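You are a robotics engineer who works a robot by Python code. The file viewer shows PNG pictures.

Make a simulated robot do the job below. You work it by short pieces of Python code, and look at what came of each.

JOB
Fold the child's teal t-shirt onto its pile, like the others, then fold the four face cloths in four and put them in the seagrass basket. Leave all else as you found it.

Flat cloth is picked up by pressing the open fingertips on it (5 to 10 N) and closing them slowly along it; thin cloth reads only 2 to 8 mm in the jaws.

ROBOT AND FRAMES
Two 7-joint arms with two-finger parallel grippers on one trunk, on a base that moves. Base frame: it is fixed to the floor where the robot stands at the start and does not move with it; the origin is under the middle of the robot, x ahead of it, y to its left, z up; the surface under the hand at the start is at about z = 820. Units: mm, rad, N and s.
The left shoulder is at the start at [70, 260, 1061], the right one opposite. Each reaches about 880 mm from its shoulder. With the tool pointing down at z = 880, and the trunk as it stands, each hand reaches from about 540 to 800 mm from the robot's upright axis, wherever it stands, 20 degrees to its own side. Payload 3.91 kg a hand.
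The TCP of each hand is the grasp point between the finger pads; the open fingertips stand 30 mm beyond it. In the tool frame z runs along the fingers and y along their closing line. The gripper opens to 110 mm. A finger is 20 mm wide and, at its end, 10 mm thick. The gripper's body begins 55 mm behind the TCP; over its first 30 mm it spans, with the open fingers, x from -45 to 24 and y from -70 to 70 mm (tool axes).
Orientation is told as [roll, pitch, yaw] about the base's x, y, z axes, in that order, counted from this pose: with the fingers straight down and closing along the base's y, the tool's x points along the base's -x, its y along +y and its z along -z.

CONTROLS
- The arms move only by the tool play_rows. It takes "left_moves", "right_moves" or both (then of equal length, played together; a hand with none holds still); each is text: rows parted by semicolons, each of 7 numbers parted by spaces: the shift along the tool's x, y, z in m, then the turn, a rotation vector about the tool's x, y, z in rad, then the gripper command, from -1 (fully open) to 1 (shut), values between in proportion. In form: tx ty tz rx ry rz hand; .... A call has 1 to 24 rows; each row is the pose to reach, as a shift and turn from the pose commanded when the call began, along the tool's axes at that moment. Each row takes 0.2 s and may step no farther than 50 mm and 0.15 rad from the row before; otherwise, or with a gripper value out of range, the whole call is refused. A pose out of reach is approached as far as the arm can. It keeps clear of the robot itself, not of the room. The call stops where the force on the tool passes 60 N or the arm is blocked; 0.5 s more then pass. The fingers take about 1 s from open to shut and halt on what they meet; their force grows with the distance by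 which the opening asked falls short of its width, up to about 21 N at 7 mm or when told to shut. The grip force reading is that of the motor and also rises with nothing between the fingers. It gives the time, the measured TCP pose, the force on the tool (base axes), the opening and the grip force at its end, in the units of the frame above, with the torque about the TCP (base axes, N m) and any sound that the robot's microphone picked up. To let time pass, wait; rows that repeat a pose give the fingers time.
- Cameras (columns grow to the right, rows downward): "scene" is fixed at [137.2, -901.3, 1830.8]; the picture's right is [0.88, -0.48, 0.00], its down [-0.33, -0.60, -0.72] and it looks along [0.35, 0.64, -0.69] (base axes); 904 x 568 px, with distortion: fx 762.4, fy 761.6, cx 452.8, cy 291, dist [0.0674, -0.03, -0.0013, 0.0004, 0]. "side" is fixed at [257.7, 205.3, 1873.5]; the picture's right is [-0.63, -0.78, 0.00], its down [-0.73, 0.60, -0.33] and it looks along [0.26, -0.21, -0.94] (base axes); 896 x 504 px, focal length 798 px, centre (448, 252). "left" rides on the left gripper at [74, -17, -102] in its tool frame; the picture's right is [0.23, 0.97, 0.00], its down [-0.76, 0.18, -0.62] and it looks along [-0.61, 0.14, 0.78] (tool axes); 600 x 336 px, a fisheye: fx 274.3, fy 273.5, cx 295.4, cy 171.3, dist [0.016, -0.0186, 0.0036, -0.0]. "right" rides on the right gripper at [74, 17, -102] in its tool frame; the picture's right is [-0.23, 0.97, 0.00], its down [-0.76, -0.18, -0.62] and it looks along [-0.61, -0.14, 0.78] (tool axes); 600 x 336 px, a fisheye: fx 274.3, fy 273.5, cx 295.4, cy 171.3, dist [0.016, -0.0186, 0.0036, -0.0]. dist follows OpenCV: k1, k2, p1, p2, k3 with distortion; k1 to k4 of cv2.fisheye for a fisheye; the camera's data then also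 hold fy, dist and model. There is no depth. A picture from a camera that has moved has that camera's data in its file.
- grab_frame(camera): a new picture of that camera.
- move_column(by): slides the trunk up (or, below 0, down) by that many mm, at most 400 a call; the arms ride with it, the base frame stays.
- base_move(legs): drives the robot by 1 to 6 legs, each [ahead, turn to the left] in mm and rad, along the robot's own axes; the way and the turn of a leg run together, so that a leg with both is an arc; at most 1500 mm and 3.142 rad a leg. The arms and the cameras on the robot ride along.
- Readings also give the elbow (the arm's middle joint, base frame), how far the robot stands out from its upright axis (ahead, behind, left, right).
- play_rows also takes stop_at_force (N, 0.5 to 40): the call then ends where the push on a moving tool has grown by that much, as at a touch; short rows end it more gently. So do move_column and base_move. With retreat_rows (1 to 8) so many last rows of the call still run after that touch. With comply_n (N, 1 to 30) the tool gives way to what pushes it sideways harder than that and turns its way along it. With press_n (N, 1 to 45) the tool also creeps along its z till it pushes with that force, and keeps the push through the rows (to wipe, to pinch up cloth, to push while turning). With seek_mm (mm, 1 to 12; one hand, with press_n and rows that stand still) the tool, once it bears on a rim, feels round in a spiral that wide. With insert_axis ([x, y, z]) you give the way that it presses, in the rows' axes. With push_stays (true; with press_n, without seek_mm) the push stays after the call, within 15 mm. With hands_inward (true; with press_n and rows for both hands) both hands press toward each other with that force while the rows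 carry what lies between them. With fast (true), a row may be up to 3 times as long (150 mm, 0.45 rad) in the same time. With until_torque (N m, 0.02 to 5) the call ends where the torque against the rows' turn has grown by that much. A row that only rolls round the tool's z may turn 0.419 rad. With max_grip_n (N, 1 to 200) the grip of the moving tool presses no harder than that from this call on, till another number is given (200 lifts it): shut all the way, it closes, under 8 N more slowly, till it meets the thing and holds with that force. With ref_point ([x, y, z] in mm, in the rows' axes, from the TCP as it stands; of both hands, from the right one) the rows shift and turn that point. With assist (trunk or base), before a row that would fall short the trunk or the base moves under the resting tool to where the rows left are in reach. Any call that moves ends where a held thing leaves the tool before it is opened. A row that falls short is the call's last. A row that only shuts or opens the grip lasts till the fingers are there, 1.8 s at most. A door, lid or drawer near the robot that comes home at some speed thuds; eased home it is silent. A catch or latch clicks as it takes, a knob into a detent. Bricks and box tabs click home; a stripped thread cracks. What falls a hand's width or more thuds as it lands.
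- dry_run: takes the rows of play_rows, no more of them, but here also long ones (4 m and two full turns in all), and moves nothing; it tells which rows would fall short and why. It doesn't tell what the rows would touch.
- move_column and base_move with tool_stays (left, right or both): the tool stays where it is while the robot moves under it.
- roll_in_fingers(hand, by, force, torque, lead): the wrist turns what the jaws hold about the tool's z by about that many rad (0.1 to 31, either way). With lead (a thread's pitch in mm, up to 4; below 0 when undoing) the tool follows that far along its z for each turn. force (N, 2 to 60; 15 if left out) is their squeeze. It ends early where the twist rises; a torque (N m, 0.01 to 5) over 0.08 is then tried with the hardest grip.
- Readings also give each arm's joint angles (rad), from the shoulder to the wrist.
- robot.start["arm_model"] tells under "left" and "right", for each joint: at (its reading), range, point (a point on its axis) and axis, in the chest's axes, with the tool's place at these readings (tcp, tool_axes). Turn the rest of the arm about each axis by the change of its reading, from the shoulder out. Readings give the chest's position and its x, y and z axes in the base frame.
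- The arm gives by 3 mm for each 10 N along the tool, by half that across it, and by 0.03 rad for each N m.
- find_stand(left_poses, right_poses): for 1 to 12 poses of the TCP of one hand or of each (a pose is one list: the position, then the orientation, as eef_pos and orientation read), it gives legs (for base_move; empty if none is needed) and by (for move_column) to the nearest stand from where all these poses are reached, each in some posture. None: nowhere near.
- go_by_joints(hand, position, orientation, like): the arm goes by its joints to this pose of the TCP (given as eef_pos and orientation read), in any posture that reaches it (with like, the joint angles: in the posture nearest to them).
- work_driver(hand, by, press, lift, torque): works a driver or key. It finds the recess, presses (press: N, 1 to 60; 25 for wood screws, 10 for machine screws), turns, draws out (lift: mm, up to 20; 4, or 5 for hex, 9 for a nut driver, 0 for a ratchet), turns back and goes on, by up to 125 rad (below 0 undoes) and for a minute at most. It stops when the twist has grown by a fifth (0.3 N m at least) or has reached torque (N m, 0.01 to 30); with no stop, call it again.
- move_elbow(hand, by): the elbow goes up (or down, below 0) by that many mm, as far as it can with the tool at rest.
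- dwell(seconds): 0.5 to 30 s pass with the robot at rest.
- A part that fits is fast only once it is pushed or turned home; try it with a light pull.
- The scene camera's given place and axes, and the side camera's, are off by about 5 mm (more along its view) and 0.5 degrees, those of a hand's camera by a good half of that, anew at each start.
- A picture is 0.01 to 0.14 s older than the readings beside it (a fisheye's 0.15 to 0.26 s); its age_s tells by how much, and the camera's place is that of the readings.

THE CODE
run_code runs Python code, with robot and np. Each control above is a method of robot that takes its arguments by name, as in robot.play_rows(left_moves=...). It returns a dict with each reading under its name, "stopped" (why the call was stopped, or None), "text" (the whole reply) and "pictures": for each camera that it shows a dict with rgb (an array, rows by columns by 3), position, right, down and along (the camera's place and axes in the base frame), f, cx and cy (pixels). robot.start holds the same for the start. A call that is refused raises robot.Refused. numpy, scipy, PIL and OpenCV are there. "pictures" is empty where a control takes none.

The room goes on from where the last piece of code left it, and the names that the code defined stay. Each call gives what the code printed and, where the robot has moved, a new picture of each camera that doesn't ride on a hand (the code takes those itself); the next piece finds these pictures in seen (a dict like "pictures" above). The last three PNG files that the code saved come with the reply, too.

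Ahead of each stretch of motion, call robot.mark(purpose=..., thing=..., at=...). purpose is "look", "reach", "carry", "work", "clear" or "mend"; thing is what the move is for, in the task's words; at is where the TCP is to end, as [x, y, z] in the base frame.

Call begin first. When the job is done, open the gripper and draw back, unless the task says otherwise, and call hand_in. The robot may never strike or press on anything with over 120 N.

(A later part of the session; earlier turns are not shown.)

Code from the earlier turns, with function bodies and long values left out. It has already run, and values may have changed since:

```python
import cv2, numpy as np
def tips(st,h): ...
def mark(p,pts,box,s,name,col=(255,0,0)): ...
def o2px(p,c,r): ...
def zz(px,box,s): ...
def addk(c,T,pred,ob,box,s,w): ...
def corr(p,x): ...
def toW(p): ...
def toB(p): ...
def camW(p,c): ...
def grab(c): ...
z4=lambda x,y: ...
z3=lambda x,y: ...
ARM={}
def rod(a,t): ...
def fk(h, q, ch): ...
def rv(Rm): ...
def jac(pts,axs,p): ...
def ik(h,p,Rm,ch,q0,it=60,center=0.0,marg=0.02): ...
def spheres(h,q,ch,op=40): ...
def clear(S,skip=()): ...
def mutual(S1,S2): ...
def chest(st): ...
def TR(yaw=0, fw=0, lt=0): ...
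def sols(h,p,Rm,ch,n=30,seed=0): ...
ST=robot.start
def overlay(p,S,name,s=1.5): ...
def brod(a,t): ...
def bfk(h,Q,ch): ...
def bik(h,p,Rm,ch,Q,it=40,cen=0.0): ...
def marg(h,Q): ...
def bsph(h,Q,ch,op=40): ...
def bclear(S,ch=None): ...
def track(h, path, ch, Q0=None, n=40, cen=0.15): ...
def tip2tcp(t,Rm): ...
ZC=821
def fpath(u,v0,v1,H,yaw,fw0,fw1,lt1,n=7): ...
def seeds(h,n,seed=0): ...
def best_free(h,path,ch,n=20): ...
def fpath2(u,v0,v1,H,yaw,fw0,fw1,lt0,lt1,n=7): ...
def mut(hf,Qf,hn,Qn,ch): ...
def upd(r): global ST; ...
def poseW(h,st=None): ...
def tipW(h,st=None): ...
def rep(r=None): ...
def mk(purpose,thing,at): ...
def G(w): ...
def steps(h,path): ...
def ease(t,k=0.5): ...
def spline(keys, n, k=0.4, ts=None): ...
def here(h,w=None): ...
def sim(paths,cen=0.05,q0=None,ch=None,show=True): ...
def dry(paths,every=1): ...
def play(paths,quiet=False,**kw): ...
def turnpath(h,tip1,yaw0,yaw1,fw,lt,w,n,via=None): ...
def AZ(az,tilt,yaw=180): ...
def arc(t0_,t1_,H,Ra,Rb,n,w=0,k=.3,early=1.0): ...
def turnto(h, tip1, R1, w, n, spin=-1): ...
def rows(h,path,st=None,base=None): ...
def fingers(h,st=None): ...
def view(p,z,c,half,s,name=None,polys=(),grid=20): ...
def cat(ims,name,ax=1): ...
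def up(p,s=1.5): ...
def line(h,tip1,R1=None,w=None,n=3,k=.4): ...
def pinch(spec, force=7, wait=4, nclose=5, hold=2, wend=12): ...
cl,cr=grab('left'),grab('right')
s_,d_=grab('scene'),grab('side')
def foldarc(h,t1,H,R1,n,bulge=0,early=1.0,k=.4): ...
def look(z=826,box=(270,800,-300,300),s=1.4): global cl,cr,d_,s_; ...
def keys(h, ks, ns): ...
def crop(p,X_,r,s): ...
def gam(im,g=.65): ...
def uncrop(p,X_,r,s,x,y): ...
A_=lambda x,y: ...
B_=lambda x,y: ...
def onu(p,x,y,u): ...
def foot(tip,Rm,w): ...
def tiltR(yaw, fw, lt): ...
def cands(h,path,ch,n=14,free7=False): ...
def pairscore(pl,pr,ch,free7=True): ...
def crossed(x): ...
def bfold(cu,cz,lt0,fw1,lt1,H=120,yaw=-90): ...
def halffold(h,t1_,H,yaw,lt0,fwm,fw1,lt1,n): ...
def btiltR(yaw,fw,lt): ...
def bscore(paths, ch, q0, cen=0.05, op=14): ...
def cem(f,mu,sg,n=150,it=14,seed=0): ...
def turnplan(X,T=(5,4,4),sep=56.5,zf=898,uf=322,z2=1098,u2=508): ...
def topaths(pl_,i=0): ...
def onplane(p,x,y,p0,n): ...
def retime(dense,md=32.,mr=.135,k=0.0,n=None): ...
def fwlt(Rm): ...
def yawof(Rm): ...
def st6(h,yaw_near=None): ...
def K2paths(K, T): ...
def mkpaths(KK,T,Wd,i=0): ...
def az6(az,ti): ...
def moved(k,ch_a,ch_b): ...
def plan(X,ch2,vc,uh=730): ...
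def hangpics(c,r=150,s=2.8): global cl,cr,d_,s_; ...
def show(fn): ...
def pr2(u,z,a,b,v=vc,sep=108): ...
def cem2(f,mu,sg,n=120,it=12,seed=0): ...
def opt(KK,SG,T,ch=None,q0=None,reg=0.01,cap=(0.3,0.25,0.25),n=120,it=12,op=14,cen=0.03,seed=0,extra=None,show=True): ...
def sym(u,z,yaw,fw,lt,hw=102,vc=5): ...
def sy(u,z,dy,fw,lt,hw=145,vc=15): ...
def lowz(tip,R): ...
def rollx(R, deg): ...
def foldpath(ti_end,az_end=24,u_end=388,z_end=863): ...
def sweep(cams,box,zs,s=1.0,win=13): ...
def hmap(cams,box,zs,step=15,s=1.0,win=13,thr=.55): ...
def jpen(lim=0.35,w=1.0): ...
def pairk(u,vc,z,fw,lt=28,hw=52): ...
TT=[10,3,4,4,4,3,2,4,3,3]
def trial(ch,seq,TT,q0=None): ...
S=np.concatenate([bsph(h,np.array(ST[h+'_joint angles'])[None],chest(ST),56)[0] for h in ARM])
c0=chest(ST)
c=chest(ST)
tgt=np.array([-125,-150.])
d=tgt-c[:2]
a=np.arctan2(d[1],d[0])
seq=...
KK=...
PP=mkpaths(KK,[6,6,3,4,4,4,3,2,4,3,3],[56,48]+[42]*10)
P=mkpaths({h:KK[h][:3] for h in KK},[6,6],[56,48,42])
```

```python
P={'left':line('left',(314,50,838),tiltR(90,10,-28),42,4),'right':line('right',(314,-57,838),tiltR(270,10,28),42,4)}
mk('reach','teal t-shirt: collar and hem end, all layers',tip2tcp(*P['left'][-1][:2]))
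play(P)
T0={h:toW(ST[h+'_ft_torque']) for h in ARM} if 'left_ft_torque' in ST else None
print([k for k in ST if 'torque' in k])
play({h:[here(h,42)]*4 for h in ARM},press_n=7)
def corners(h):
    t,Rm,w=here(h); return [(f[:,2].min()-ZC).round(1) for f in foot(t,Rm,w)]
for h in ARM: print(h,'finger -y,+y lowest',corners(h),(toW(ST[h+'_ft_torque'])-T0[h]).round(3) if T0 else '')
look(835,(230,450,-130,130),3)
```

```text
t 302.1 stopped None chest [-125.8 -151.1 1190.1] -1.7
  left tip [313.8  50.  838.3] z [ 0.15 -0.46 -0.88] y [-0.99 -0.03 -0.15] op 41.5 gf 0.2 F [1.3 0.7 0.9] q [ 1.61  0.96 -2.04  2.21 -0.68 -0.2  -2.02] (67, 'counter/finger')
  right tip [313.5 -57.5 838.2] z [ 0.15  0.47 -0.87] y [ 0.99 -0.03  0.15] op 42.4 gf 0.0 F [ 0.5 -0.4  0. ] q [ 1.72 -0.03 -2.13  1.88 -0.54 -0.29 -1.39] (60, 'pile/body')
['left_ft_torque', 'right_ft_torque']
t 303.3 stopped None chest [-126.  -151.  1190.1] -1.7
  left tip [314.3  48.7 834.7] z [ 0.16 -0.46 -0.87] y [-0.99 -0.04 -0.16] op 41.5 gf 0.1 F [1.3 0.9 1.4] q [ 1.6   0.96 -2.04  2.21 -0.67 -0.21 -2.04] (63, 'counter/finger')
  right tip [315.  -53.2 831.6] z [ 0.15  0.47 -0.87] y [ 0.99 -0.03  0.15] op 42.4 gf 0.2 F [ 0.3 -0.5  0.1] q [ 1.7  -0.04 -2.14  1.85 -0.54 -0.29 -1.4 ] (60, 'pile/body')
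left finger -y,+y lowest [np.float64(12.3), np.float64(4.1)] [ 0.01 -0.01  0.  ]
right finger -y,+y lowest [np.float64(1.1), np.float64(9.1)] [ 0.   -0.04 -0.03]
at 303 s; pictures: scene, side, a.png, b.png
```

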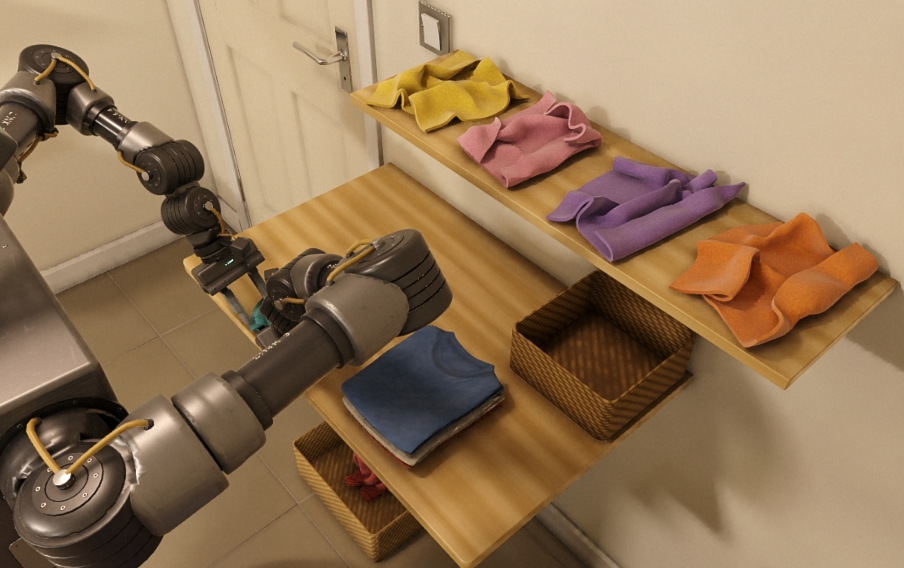

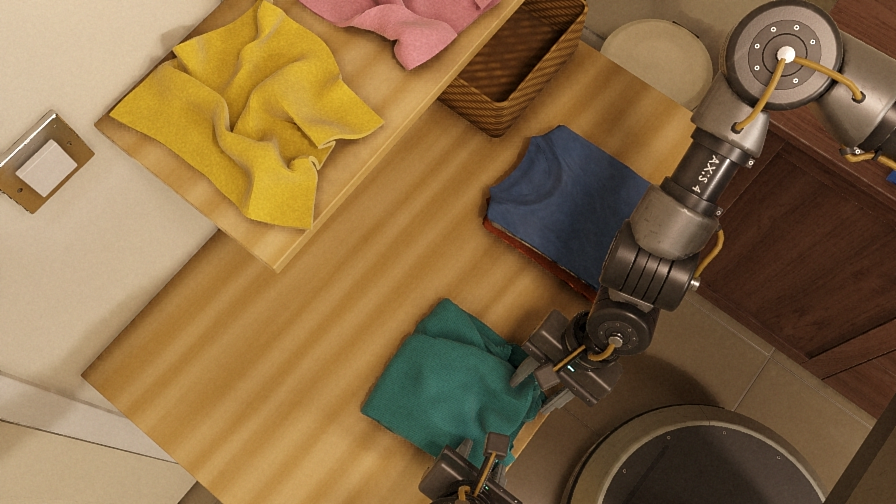

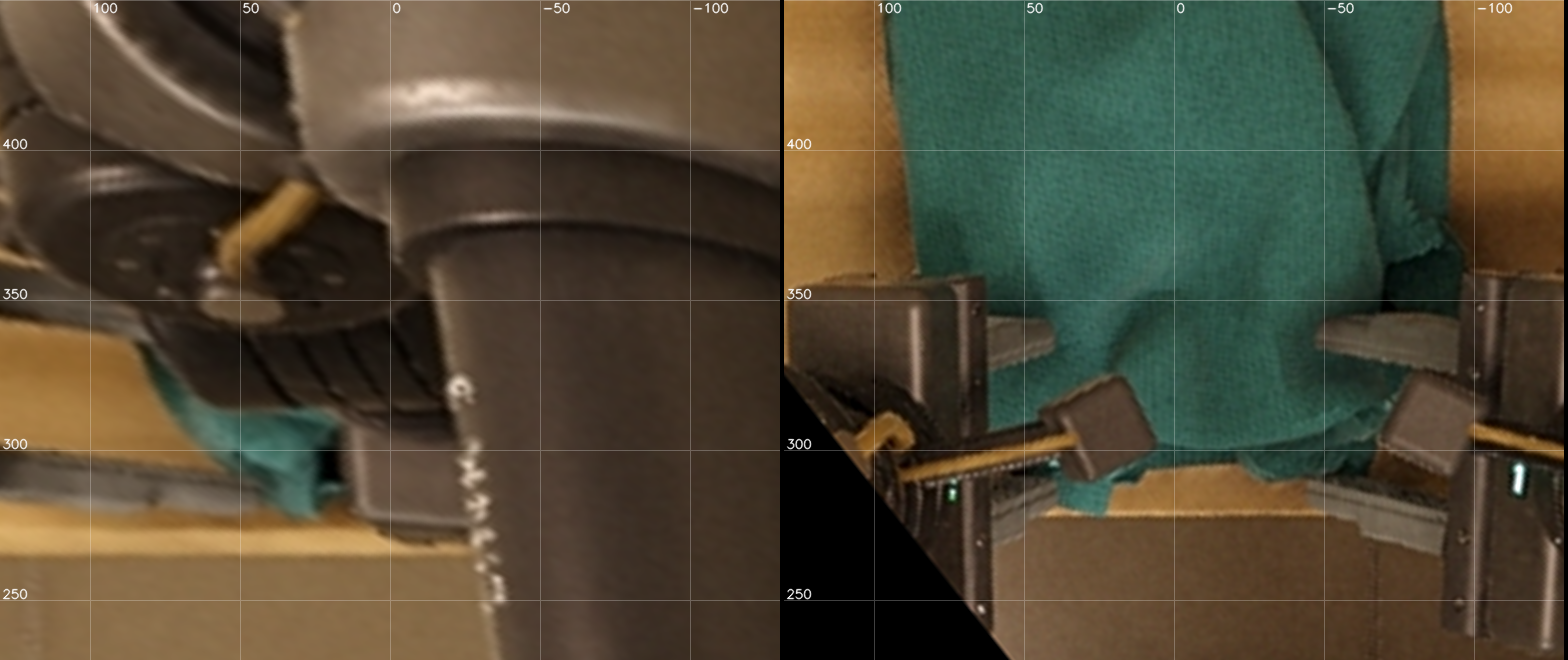

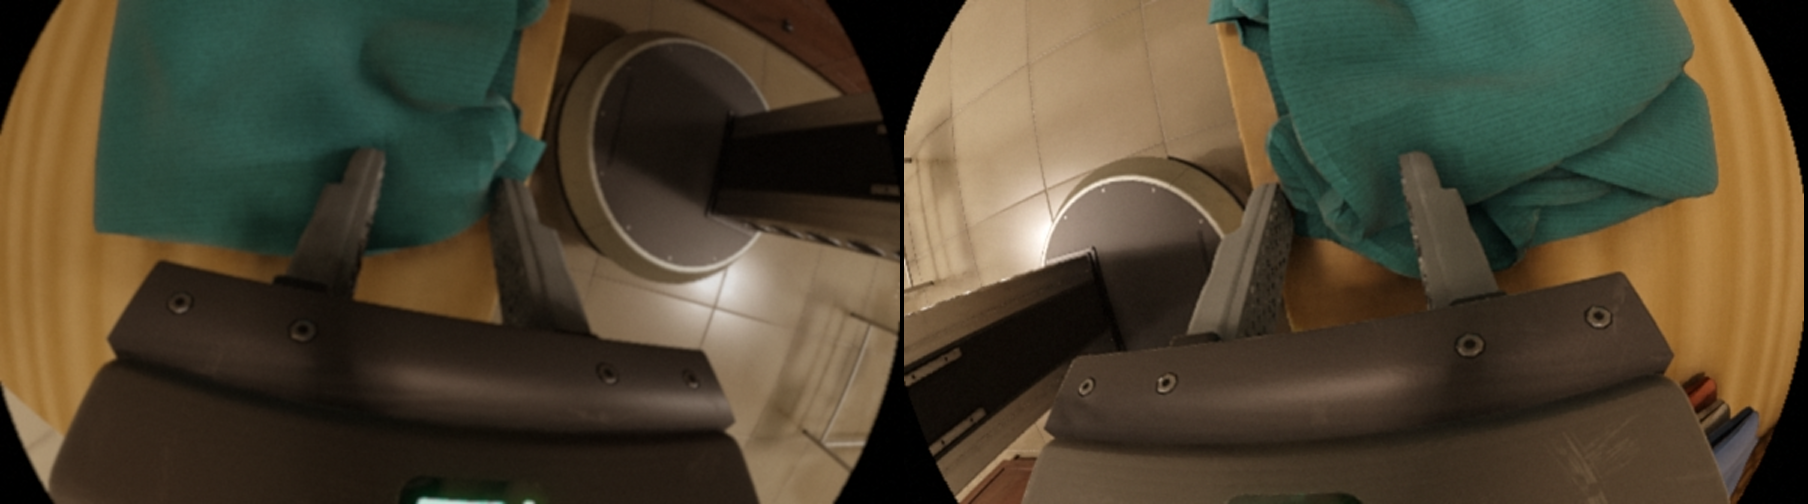

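```python
def scoop(h,s,yaw,lt,fw0,wait=4,nclose=6,cap=27,hold=2):
    t,Rm,w0=here(h); lowx=-1 if Rm[2,0]>0 else 1
    off=lambda R_,w:R_@np.array([lowx*10,s*w/2,0])
    piv=t+off(Rm,w0); R1=tiltR(yaw,fw0,lt); D=abs(R1[2,1])*(w0+10); p=[]
    f00=st6(h)[4]
    for i in range(wait):
        R_=tiltR(yaw,f00+(fw0-f00)*min(1,(i+1)/2),lt); p.append((piv-off(R_,w0),R_,w0))
    fs=np.linspace(fw0,cap,60); zs=np.array([abs(tiltR(yaw,f,lt)[2,1]) for f in fs])
    for i,w in enumerate(np.linspace(w0,12,nclose+1)[1:]):
        R_=tiltR(yaw,np.interp(D/(w+10),zs,fs),lt); p.append((piv-off(R_,w)-np.array([0,0,1.*(i+1)/nclose]),R_,w))
    p+=[(piv-off(R_,6)-np.array([0,0,1.]),R_,0)]*(1+hold)
    return p
P={'left':scoop('left',-1,90,-28,13),'right':scoop('right',1,270,28,10.5)}
print([steps(h,P[h]) for h in P]); sim(P,0.03)
for h in P: print([[round(float(f[:,2].min()-ZC),1) for f in foot(t,Rm,max(w,6))] for t,Rm,w in P[h]])
play(P,press_n=8)
for h in ARM: print(h,corners(h))
look(835,(230,450,-130,130),3)
```

```text
[(np.float64(3.0), np.float64(0.065)), (np.float64(3.0), np.float64(0.079))]
left end q [ 1.47  1.01 -2.    2.31 -0.53 -0.57 -2.19] margin 0.2 at 9 clear 53.0 9 (52, 'counter/finger') err 0.0 at 9
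right end q [ 1.66 -0.09 -2.11  1.91 -0.67 -0.62 -1.35] margin 0.3 at 9 clear 51.0 9 (50, 'counter/finger') err 0.0 at 9
 mutual (32, 'cam/cam')
[[12.3, 3.1], [12.3, 2.0], [12.3, 2.0], [12.3, 2.0], [12.2, 1.9], [12.0, 1.7], [11.8, 1.5], [11.7, 1.4], [11.5, 1.2], [11.3, 2.3], [11.3, 4.8], [11.3, 4.8], [11.3, 4.8]]
[[1.0, 9.1], [0.7, 9.1], [0.7, 9.1], [0.7, 9.1], [0.5, 9.0], [0.3, 8.8], [0.2, 8.6], [-0.0, 8.5], [-0.2, 8.3], [-0.3, 8.1], [2.0, 8.1], [2.0, 8.1], [2.0, 8.1]]
t 306.2 stopped None chest [-127.1 -151.4 1190.1] -1.7
  left tip [332.6  45.  830.3] z [ 0.41 -0.43 -0.8 ] y [-0.91 -0.1  -0.41] op 7.5 gf 12.0 F [0.2 0.3 4.4] q [ 1.47  0.99 -2.01  2.29 -0.51 -0.58 -2.2 ] (48, 'counter/body')
  right tip [332.5 -51.7 829.9] z [ 0.39  0.43 -0.81] y [ 0.92 -0.09  0.39] op 8.1 gf 12.8 F [-1.4 -0.7  4.1] q [ 1.7  -0.13 -2.17  1.9  -0.62 -0.61 -1.31] (49, 'counter/body')
left [np.float64(6.5), np.float64(-0.7)]
right [np.float64(-0.9), np.float64(6.1)]
at 306 s; pictures: scene, side, a.png, b.png
```

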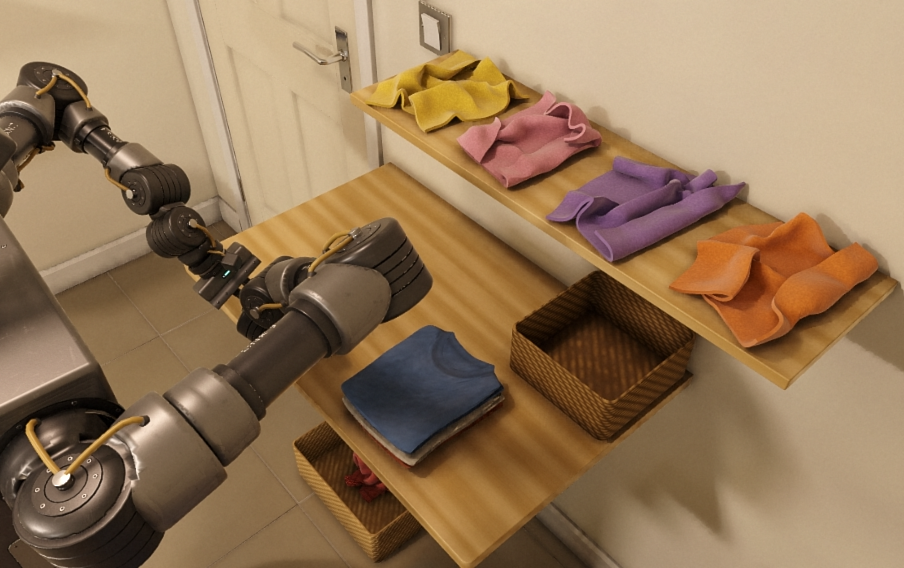

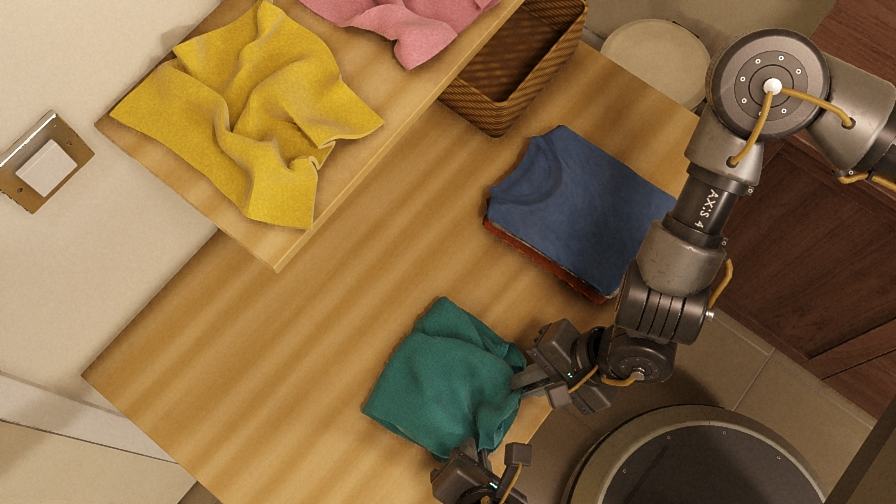

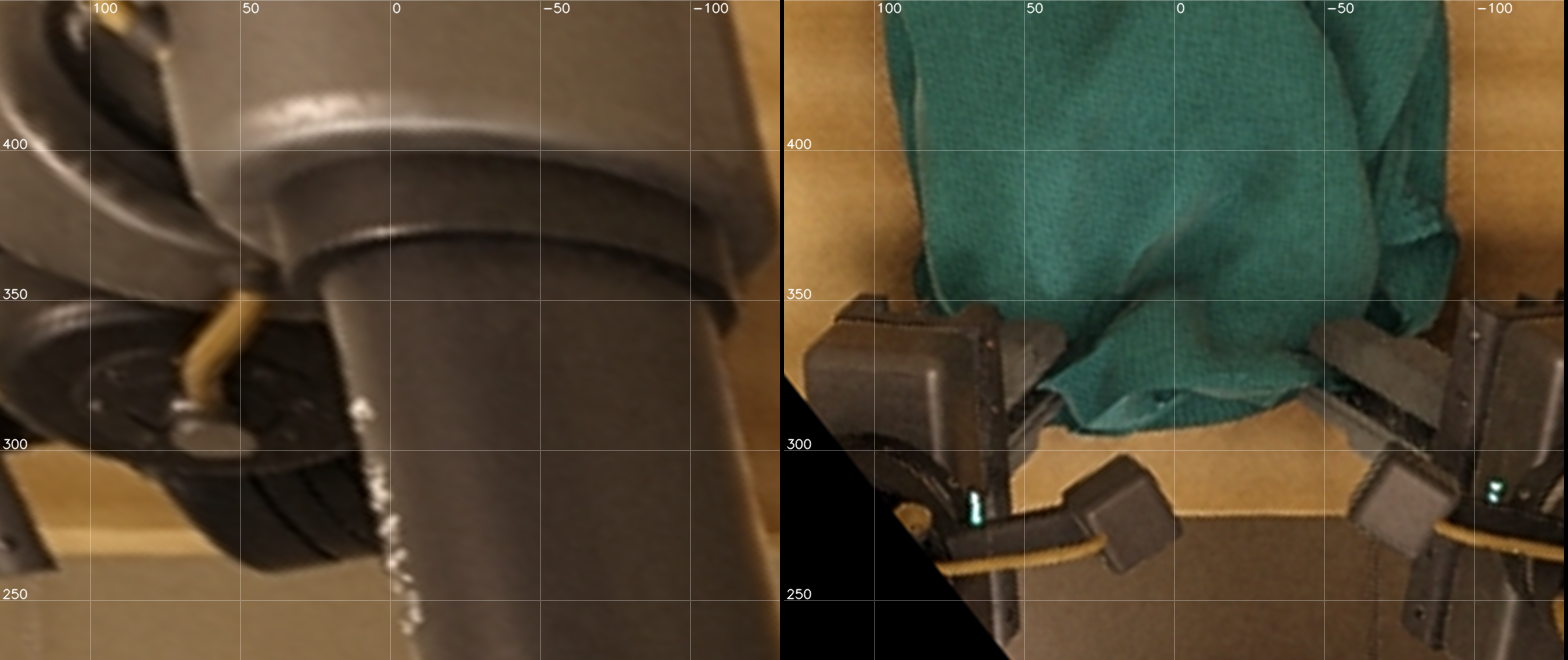

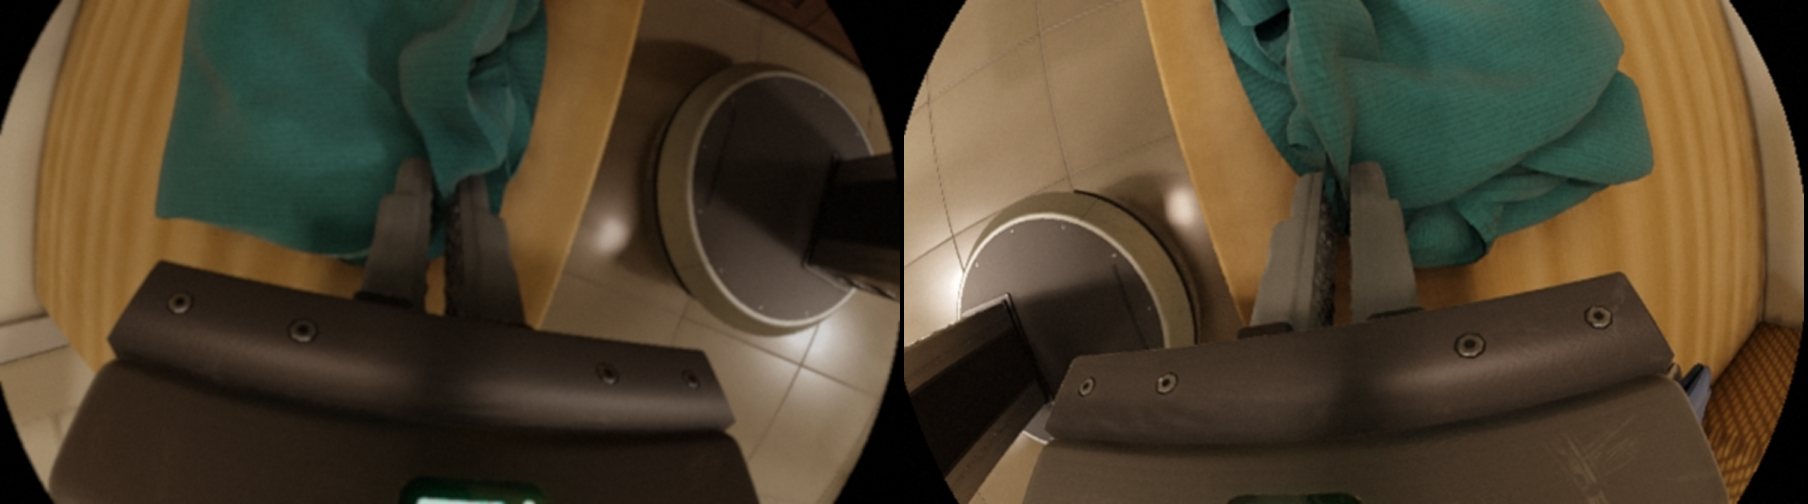

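```python
a,b=pairk(348,-3,935,14,29,50)
P={'left':line('left',a[:3],tiltR(*a[3:]),0,5),'right':line('right',b[:3],tiltR(*b[3:]),0,5)}
sim(P,0.03)
mk('carry','teal t-shirt onto its pile',(484,-243,928))
play(P)
hangpics((380,0,880),130,3.2)
```

```text
left end q [ 1.82  0.98 -1.94  2.24 -0.82 -0.05 -1.88] margin 0.22 at 0 clear 64.0 0 (64, 'counter/body') err 0.0 at 0
right end q [ 1.88  0.01 -2.    1.89 -0.65 -0.17 -1.32] margin 0.3 at 0 clear 65.0 0 (65, 'counter/body') err 0.0 at 0
 mutual (30, 'cam/cam')
t 307.9 stopped None chest [-125.7 -151.  1189.8] -1.7
  left tip [349.8  46.8 932.6] z [ 0.21 -0.47 -0.86] y [-0.98 -0.05 -0.21] op 6.8 gf 17.1 F [1.1 0.4 0.3] q [ 1.82  0.97 -1.94  2.23 -0.82 -0.05 -1.88] (159, 'counter/body')
  right tip [349.1 -52.6 933.6] z [ 0.21  0.47 -0.85] y [ 0.97 -0.05  0.22] op 6.6 gf 17.1 F [ 0.3 -0.4 -0.4] q [ 1.89  0.01 -2.    1.89 -0.64 -0.18 -1.32] (126, 'pile/body')
at 308 s; pictures: scene, side, a.png, b.png
```

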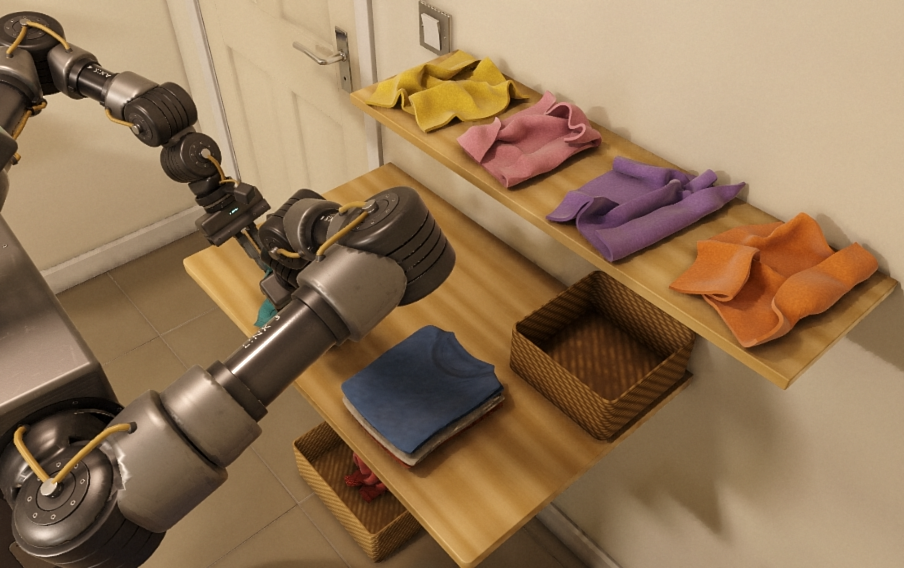

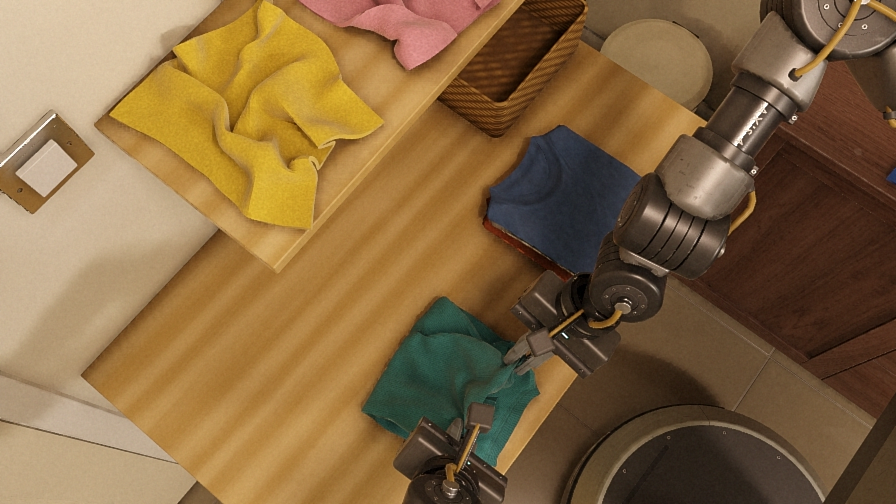

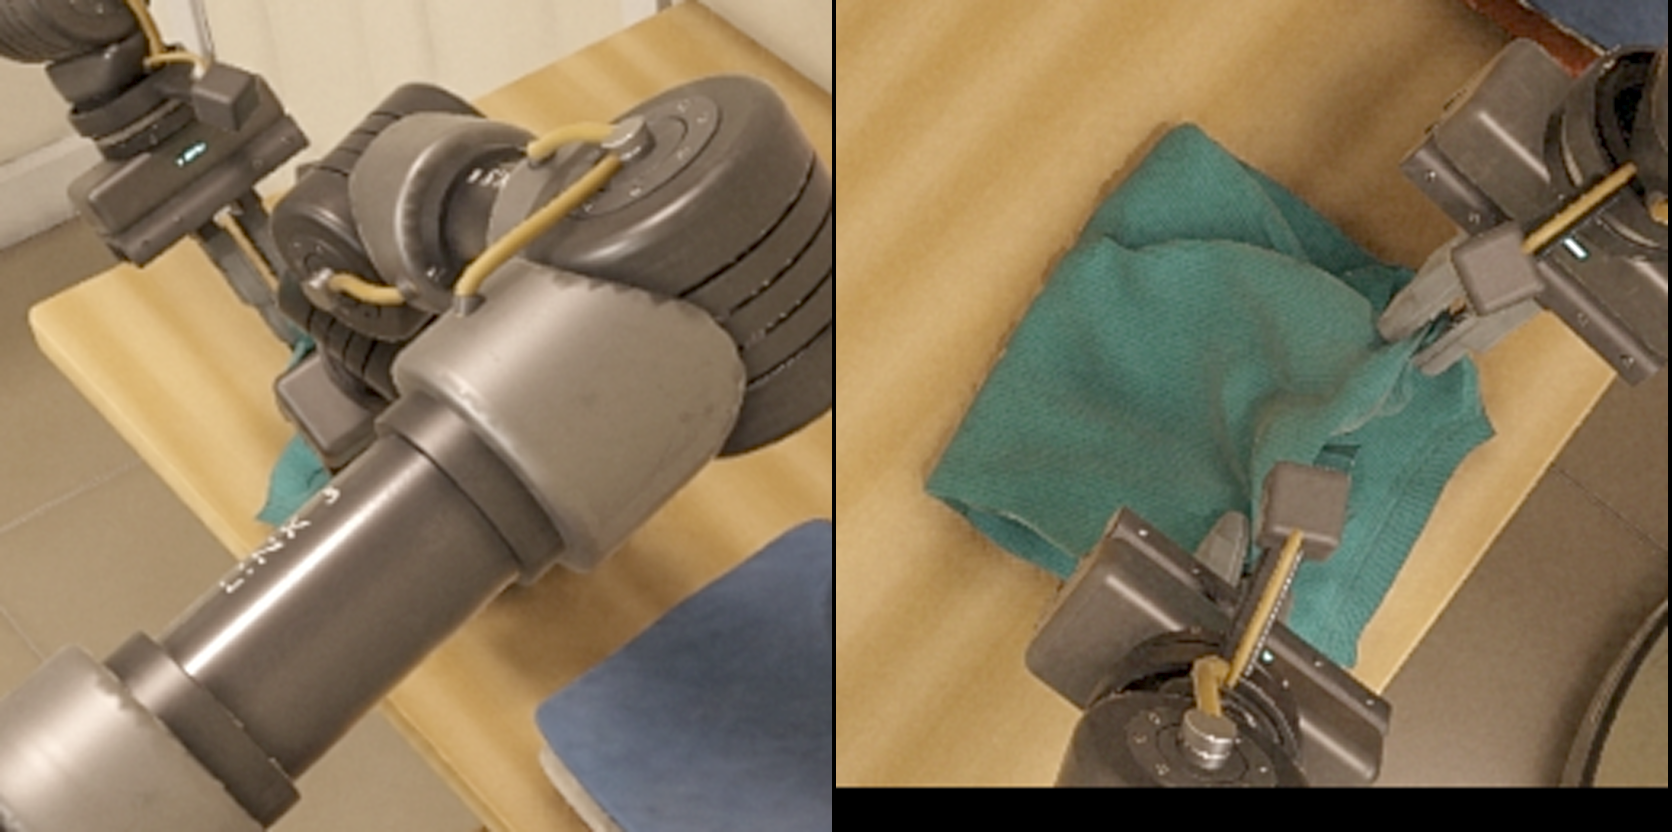

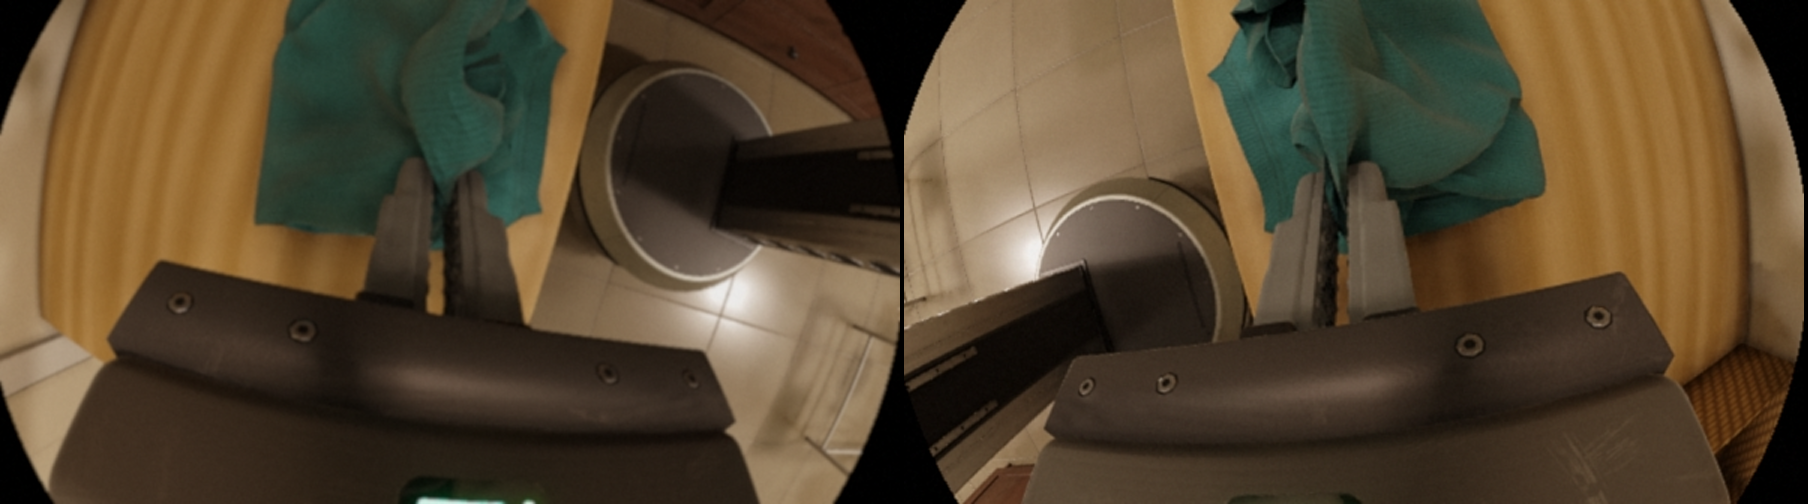

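```python
im0=gam(view(d_,826,(330,-5),110,3.6))
seq=[pairk(420,-4,955,12,29,50),pairk(468,-5,952,10,29,50),pairk(440,-6,928,14,29,50),pairk(392,-7,882,20,29,50),pairk(368,-7,848,22,29,50)]
KK={'left':[st6('left',90)]+[a for a,b in seq],'right':[st6('right',270)]+[b for a,b in seq]}
P=mkpaths(KK,[3,2,2,3,3],[0]*6); print([steps(h,P[h]) for h in P]); sim(P,0.03)
mk('mend','teal t-shirt: lay the hem back on the shoulders',tip2tcp(*P['left'][-1][:2]))
play(P)
look(835,(250,550,-150,150),2.6)
cat([im0]+[gam(view(p,826,(330,-5),110,2.4)) for p in(cl,cr)],'c.png')
```

```text
[(np.float64(30.5), np.float64(0.04)), (np.float64(30.5), np.float64(0.04))]
left end q [ 1.57  0.95 -1.99  2.17 -0.6  -0.34 -2.12] margin 0.35 at 12 clear 65.0 12 (65, 'counter/body') err 0.0 at 12
right end q [ 1.69 -0.02 -2.1   1.82 -0.6  -0.44 -1.46] margin 0.38 at 12 clear 60.0 12 (60, 'pile/body') err 0.0 at 4
 mutual (39, 'cam/cam')
t 311.0 stopped None chest [-125.9 -150.8 1191.4] -1.7
  left tip [368.1  43.1 848.3] z [ 0.34 -0.46 -0.82] y [-0.94 -0.09 -0.33] op 6.8 gf 16.8 F [1.2 0.1 0.8] q [ 1.57  0.95 -2.    2.17 -0.58 -0.35 -2.12] (65, 'counter/body')
  right tip [367.  -57.  847.5] z [ 0.33  0.46 -0.83] y [ 0.94 -0.08  0.33] op 6.6 gf 17.0 F [ 0.5 -0.4 -0.1] q [ 1.72 -0.04 -2.14  1.82 -0.55 -0.43 -1.44] (60, 'pile/body')
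at 311 s; pictures: scene, side, a.png, b.png, c.png
```

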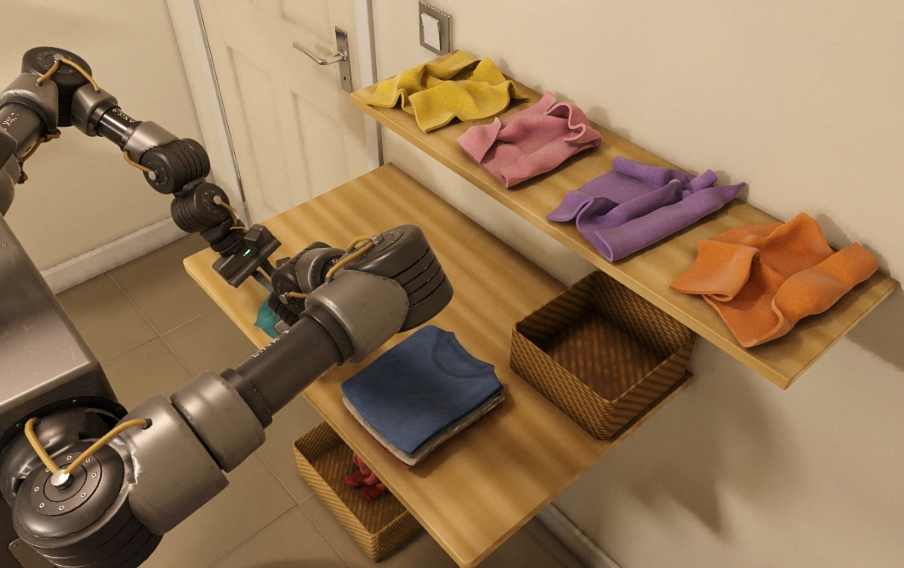

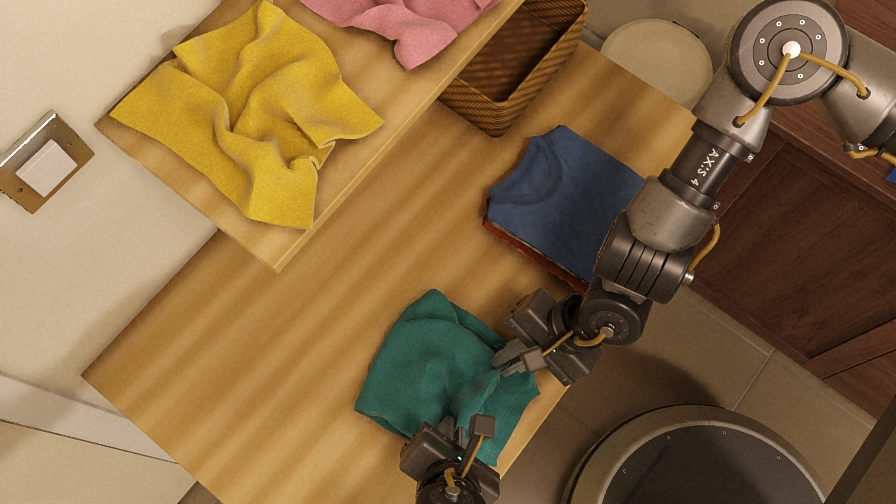

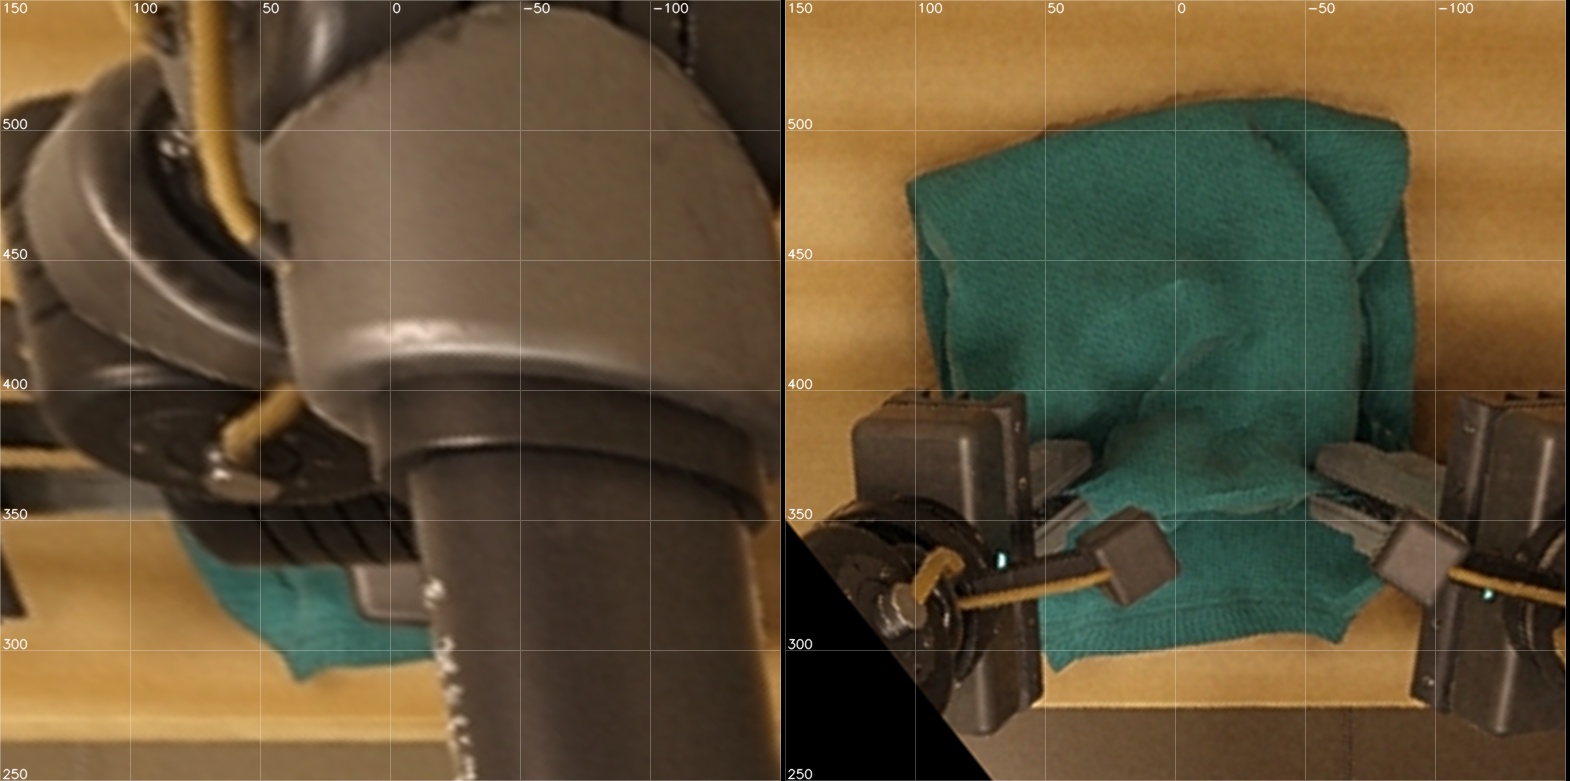

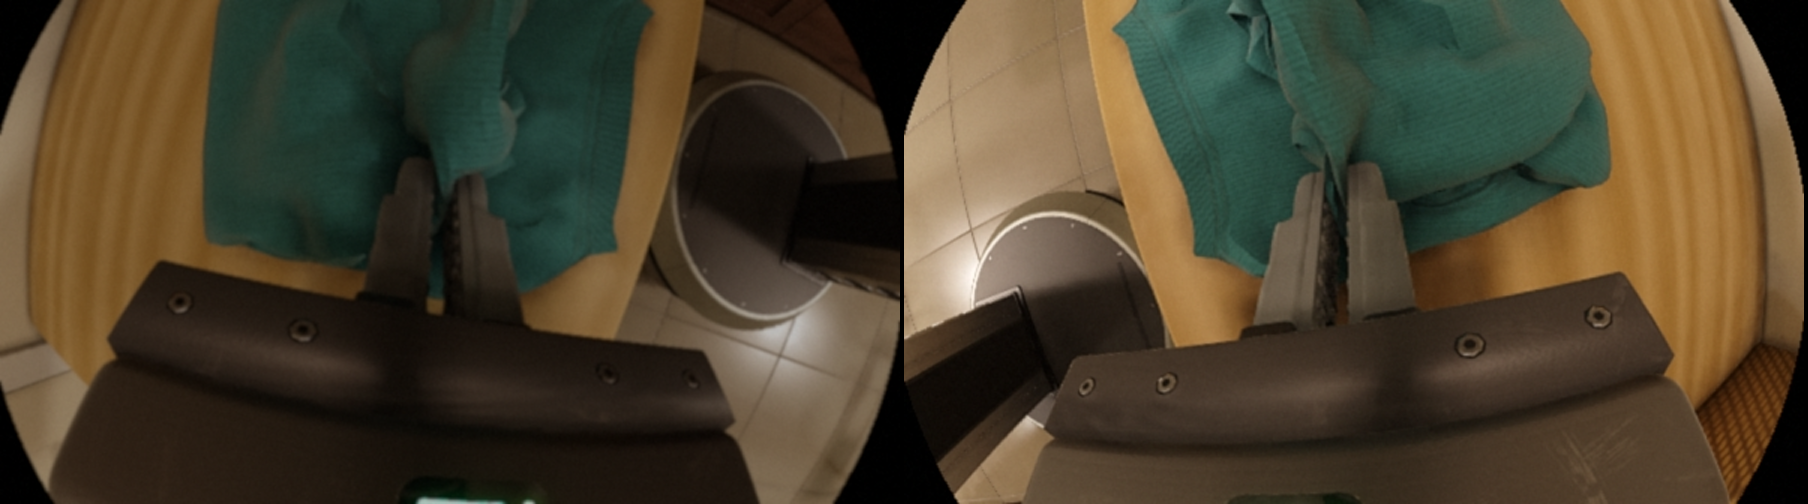

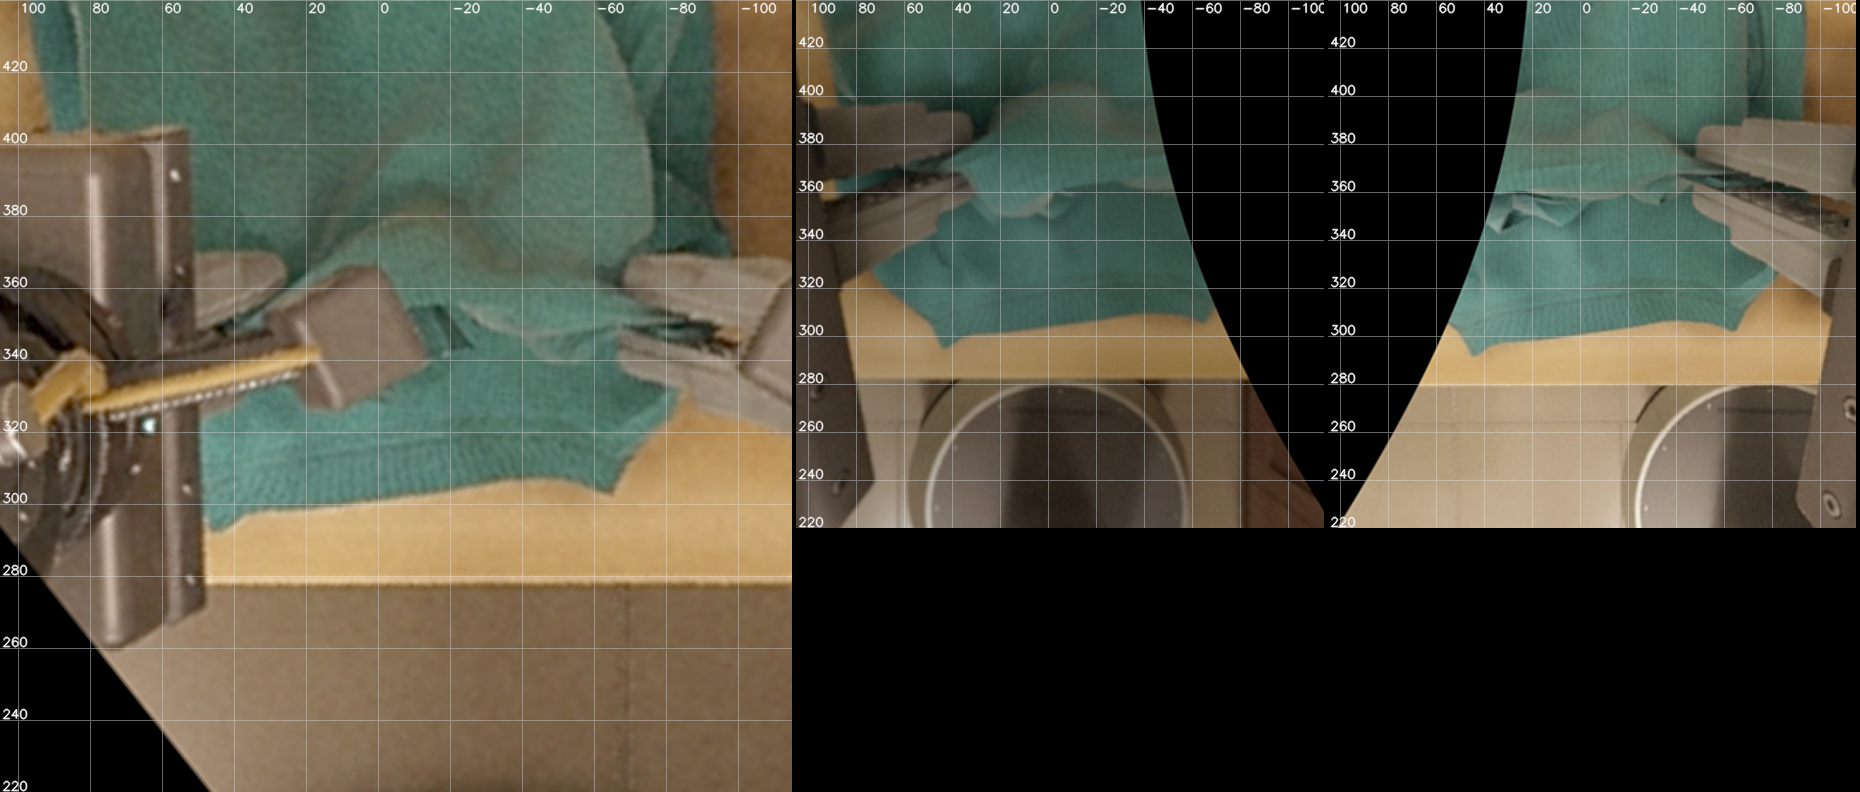

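```python
def farpiv(h,s,piv,yaw,fw,lt,w):
    R_=tiltR(yaw,fw,lt); lowx=-1 if R_[2,0]>0 else 1
    return (np.array(piv,float)-R_@np.array([lowx*10,s*w/2,0]),R_,w)
P={}
for h,s,yaw,lt,pv,w1 in(('left',-1,90,-28,(363,53,ZC+15),52),('right',1,270,28,(361,-66,ZC+15),49)):
    t,Rm,w0=here(h); lowx=-1 if Rm[2,0]>0 else 1; p0=t+Rm@np.array([lowx*10,s*w0/2,0]); pv=np.array(pv,float)
    pm=pv+np.array([0,0,3])
    p=[farpiv(h,s,p0+(pm-p0)*f,yaw,22+(12-22)*f,lt,0 or w0)[:2]+(0,) for f in(.5,1)]
    p+=[farpiv(h,s,pm+(pv-pm)*f,yaw,12+(5-12)*min(1,f*1.5),lt,w0+(w1-w0)*f) for f in(.25,.5,.75,1,1)]
    P[h]=p; print(h,p0.round(),steps(h,p),[[round(float(f[:,2].min()-ZC),1) for f in foot(t,Rm,max(w,6))] for t,Rm,w in p])
sim(P,0.03)
mk('mend','teal t-shirt: grip collar and hem together',tip2tcp(*P['left'][-1][:2]))
play(P)
T0={h:(toW(ST[h+'_ft_torque']),toW(ST[h+'_ft_force'])) for h in ARM}
look(835,(250,550,-150,150),2.6)
cat([gam(view(p,826,(330,-5),100,3,polys=foot(*here('left'))+foot(*here('right')))) for p in(cl,d_,cr)],'c.png')
```

```text
left [372.  52. 845.] (np.float64(5.8), np.float64(0.083)) [[20.8, 16.6], [17.9, 15.0], [17.2, 13.2], [16.5, 12.4], [15.8, 11.8], [15.0, 10.2], [15.0, 10.2]]
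right [371. -66. 844.] (np.float64(5.4), np.float64(0.081)) [[16.2, 20.4], [15.0, 17.9], [13.3, 17.2], [12.6, 16.5], [12.0, 15.8], [10.5, 15.0], [10.5, 15.0]]
left end q [ 1.61  0.9  -2.01  2.08 -0.72 -0.04 -2.02] margin 0.38 at 0 clear 69.0 0 (69, 'counter/body') err 0.0 at 0
right end q [ 1.68  0.   -2.08  1.75 -0.57 -0.12 -1.47] margin 0.37 at 0 clear 60.0 1 (60, 'pile/body') err 0.0 at 0
 mutual (38, 'cam/cam')
t 313.6 stopped None chest [-125.7 -151.3 1191.4] -1.7
  left tip [336.7  44.  837.9] z [ 0.07 -0.47 -0.88] y [-1.   -0.02 -0.08] op 52.6 gf 0.6 F [1.8 0.5 1.1] q [ 1.61  0.9  -2.01  2.08 -0.72 -0.04 -2.02] (69, 'counter/finger')
  right tip [337.3 -57.4 838.3] z [ 0.08  0.47 -0.88] y [ 1.   -0.02  0.08] op 48.8 gf 0.2 F [ 0.6 -0.3 -0.1] q [ 1.69  0.   -2.1   1.76 -0.55 -0.12 -1.47] (60, 'pile/body')
at 314 s; pictures: scene, side, a.png, b.png, c.png
```

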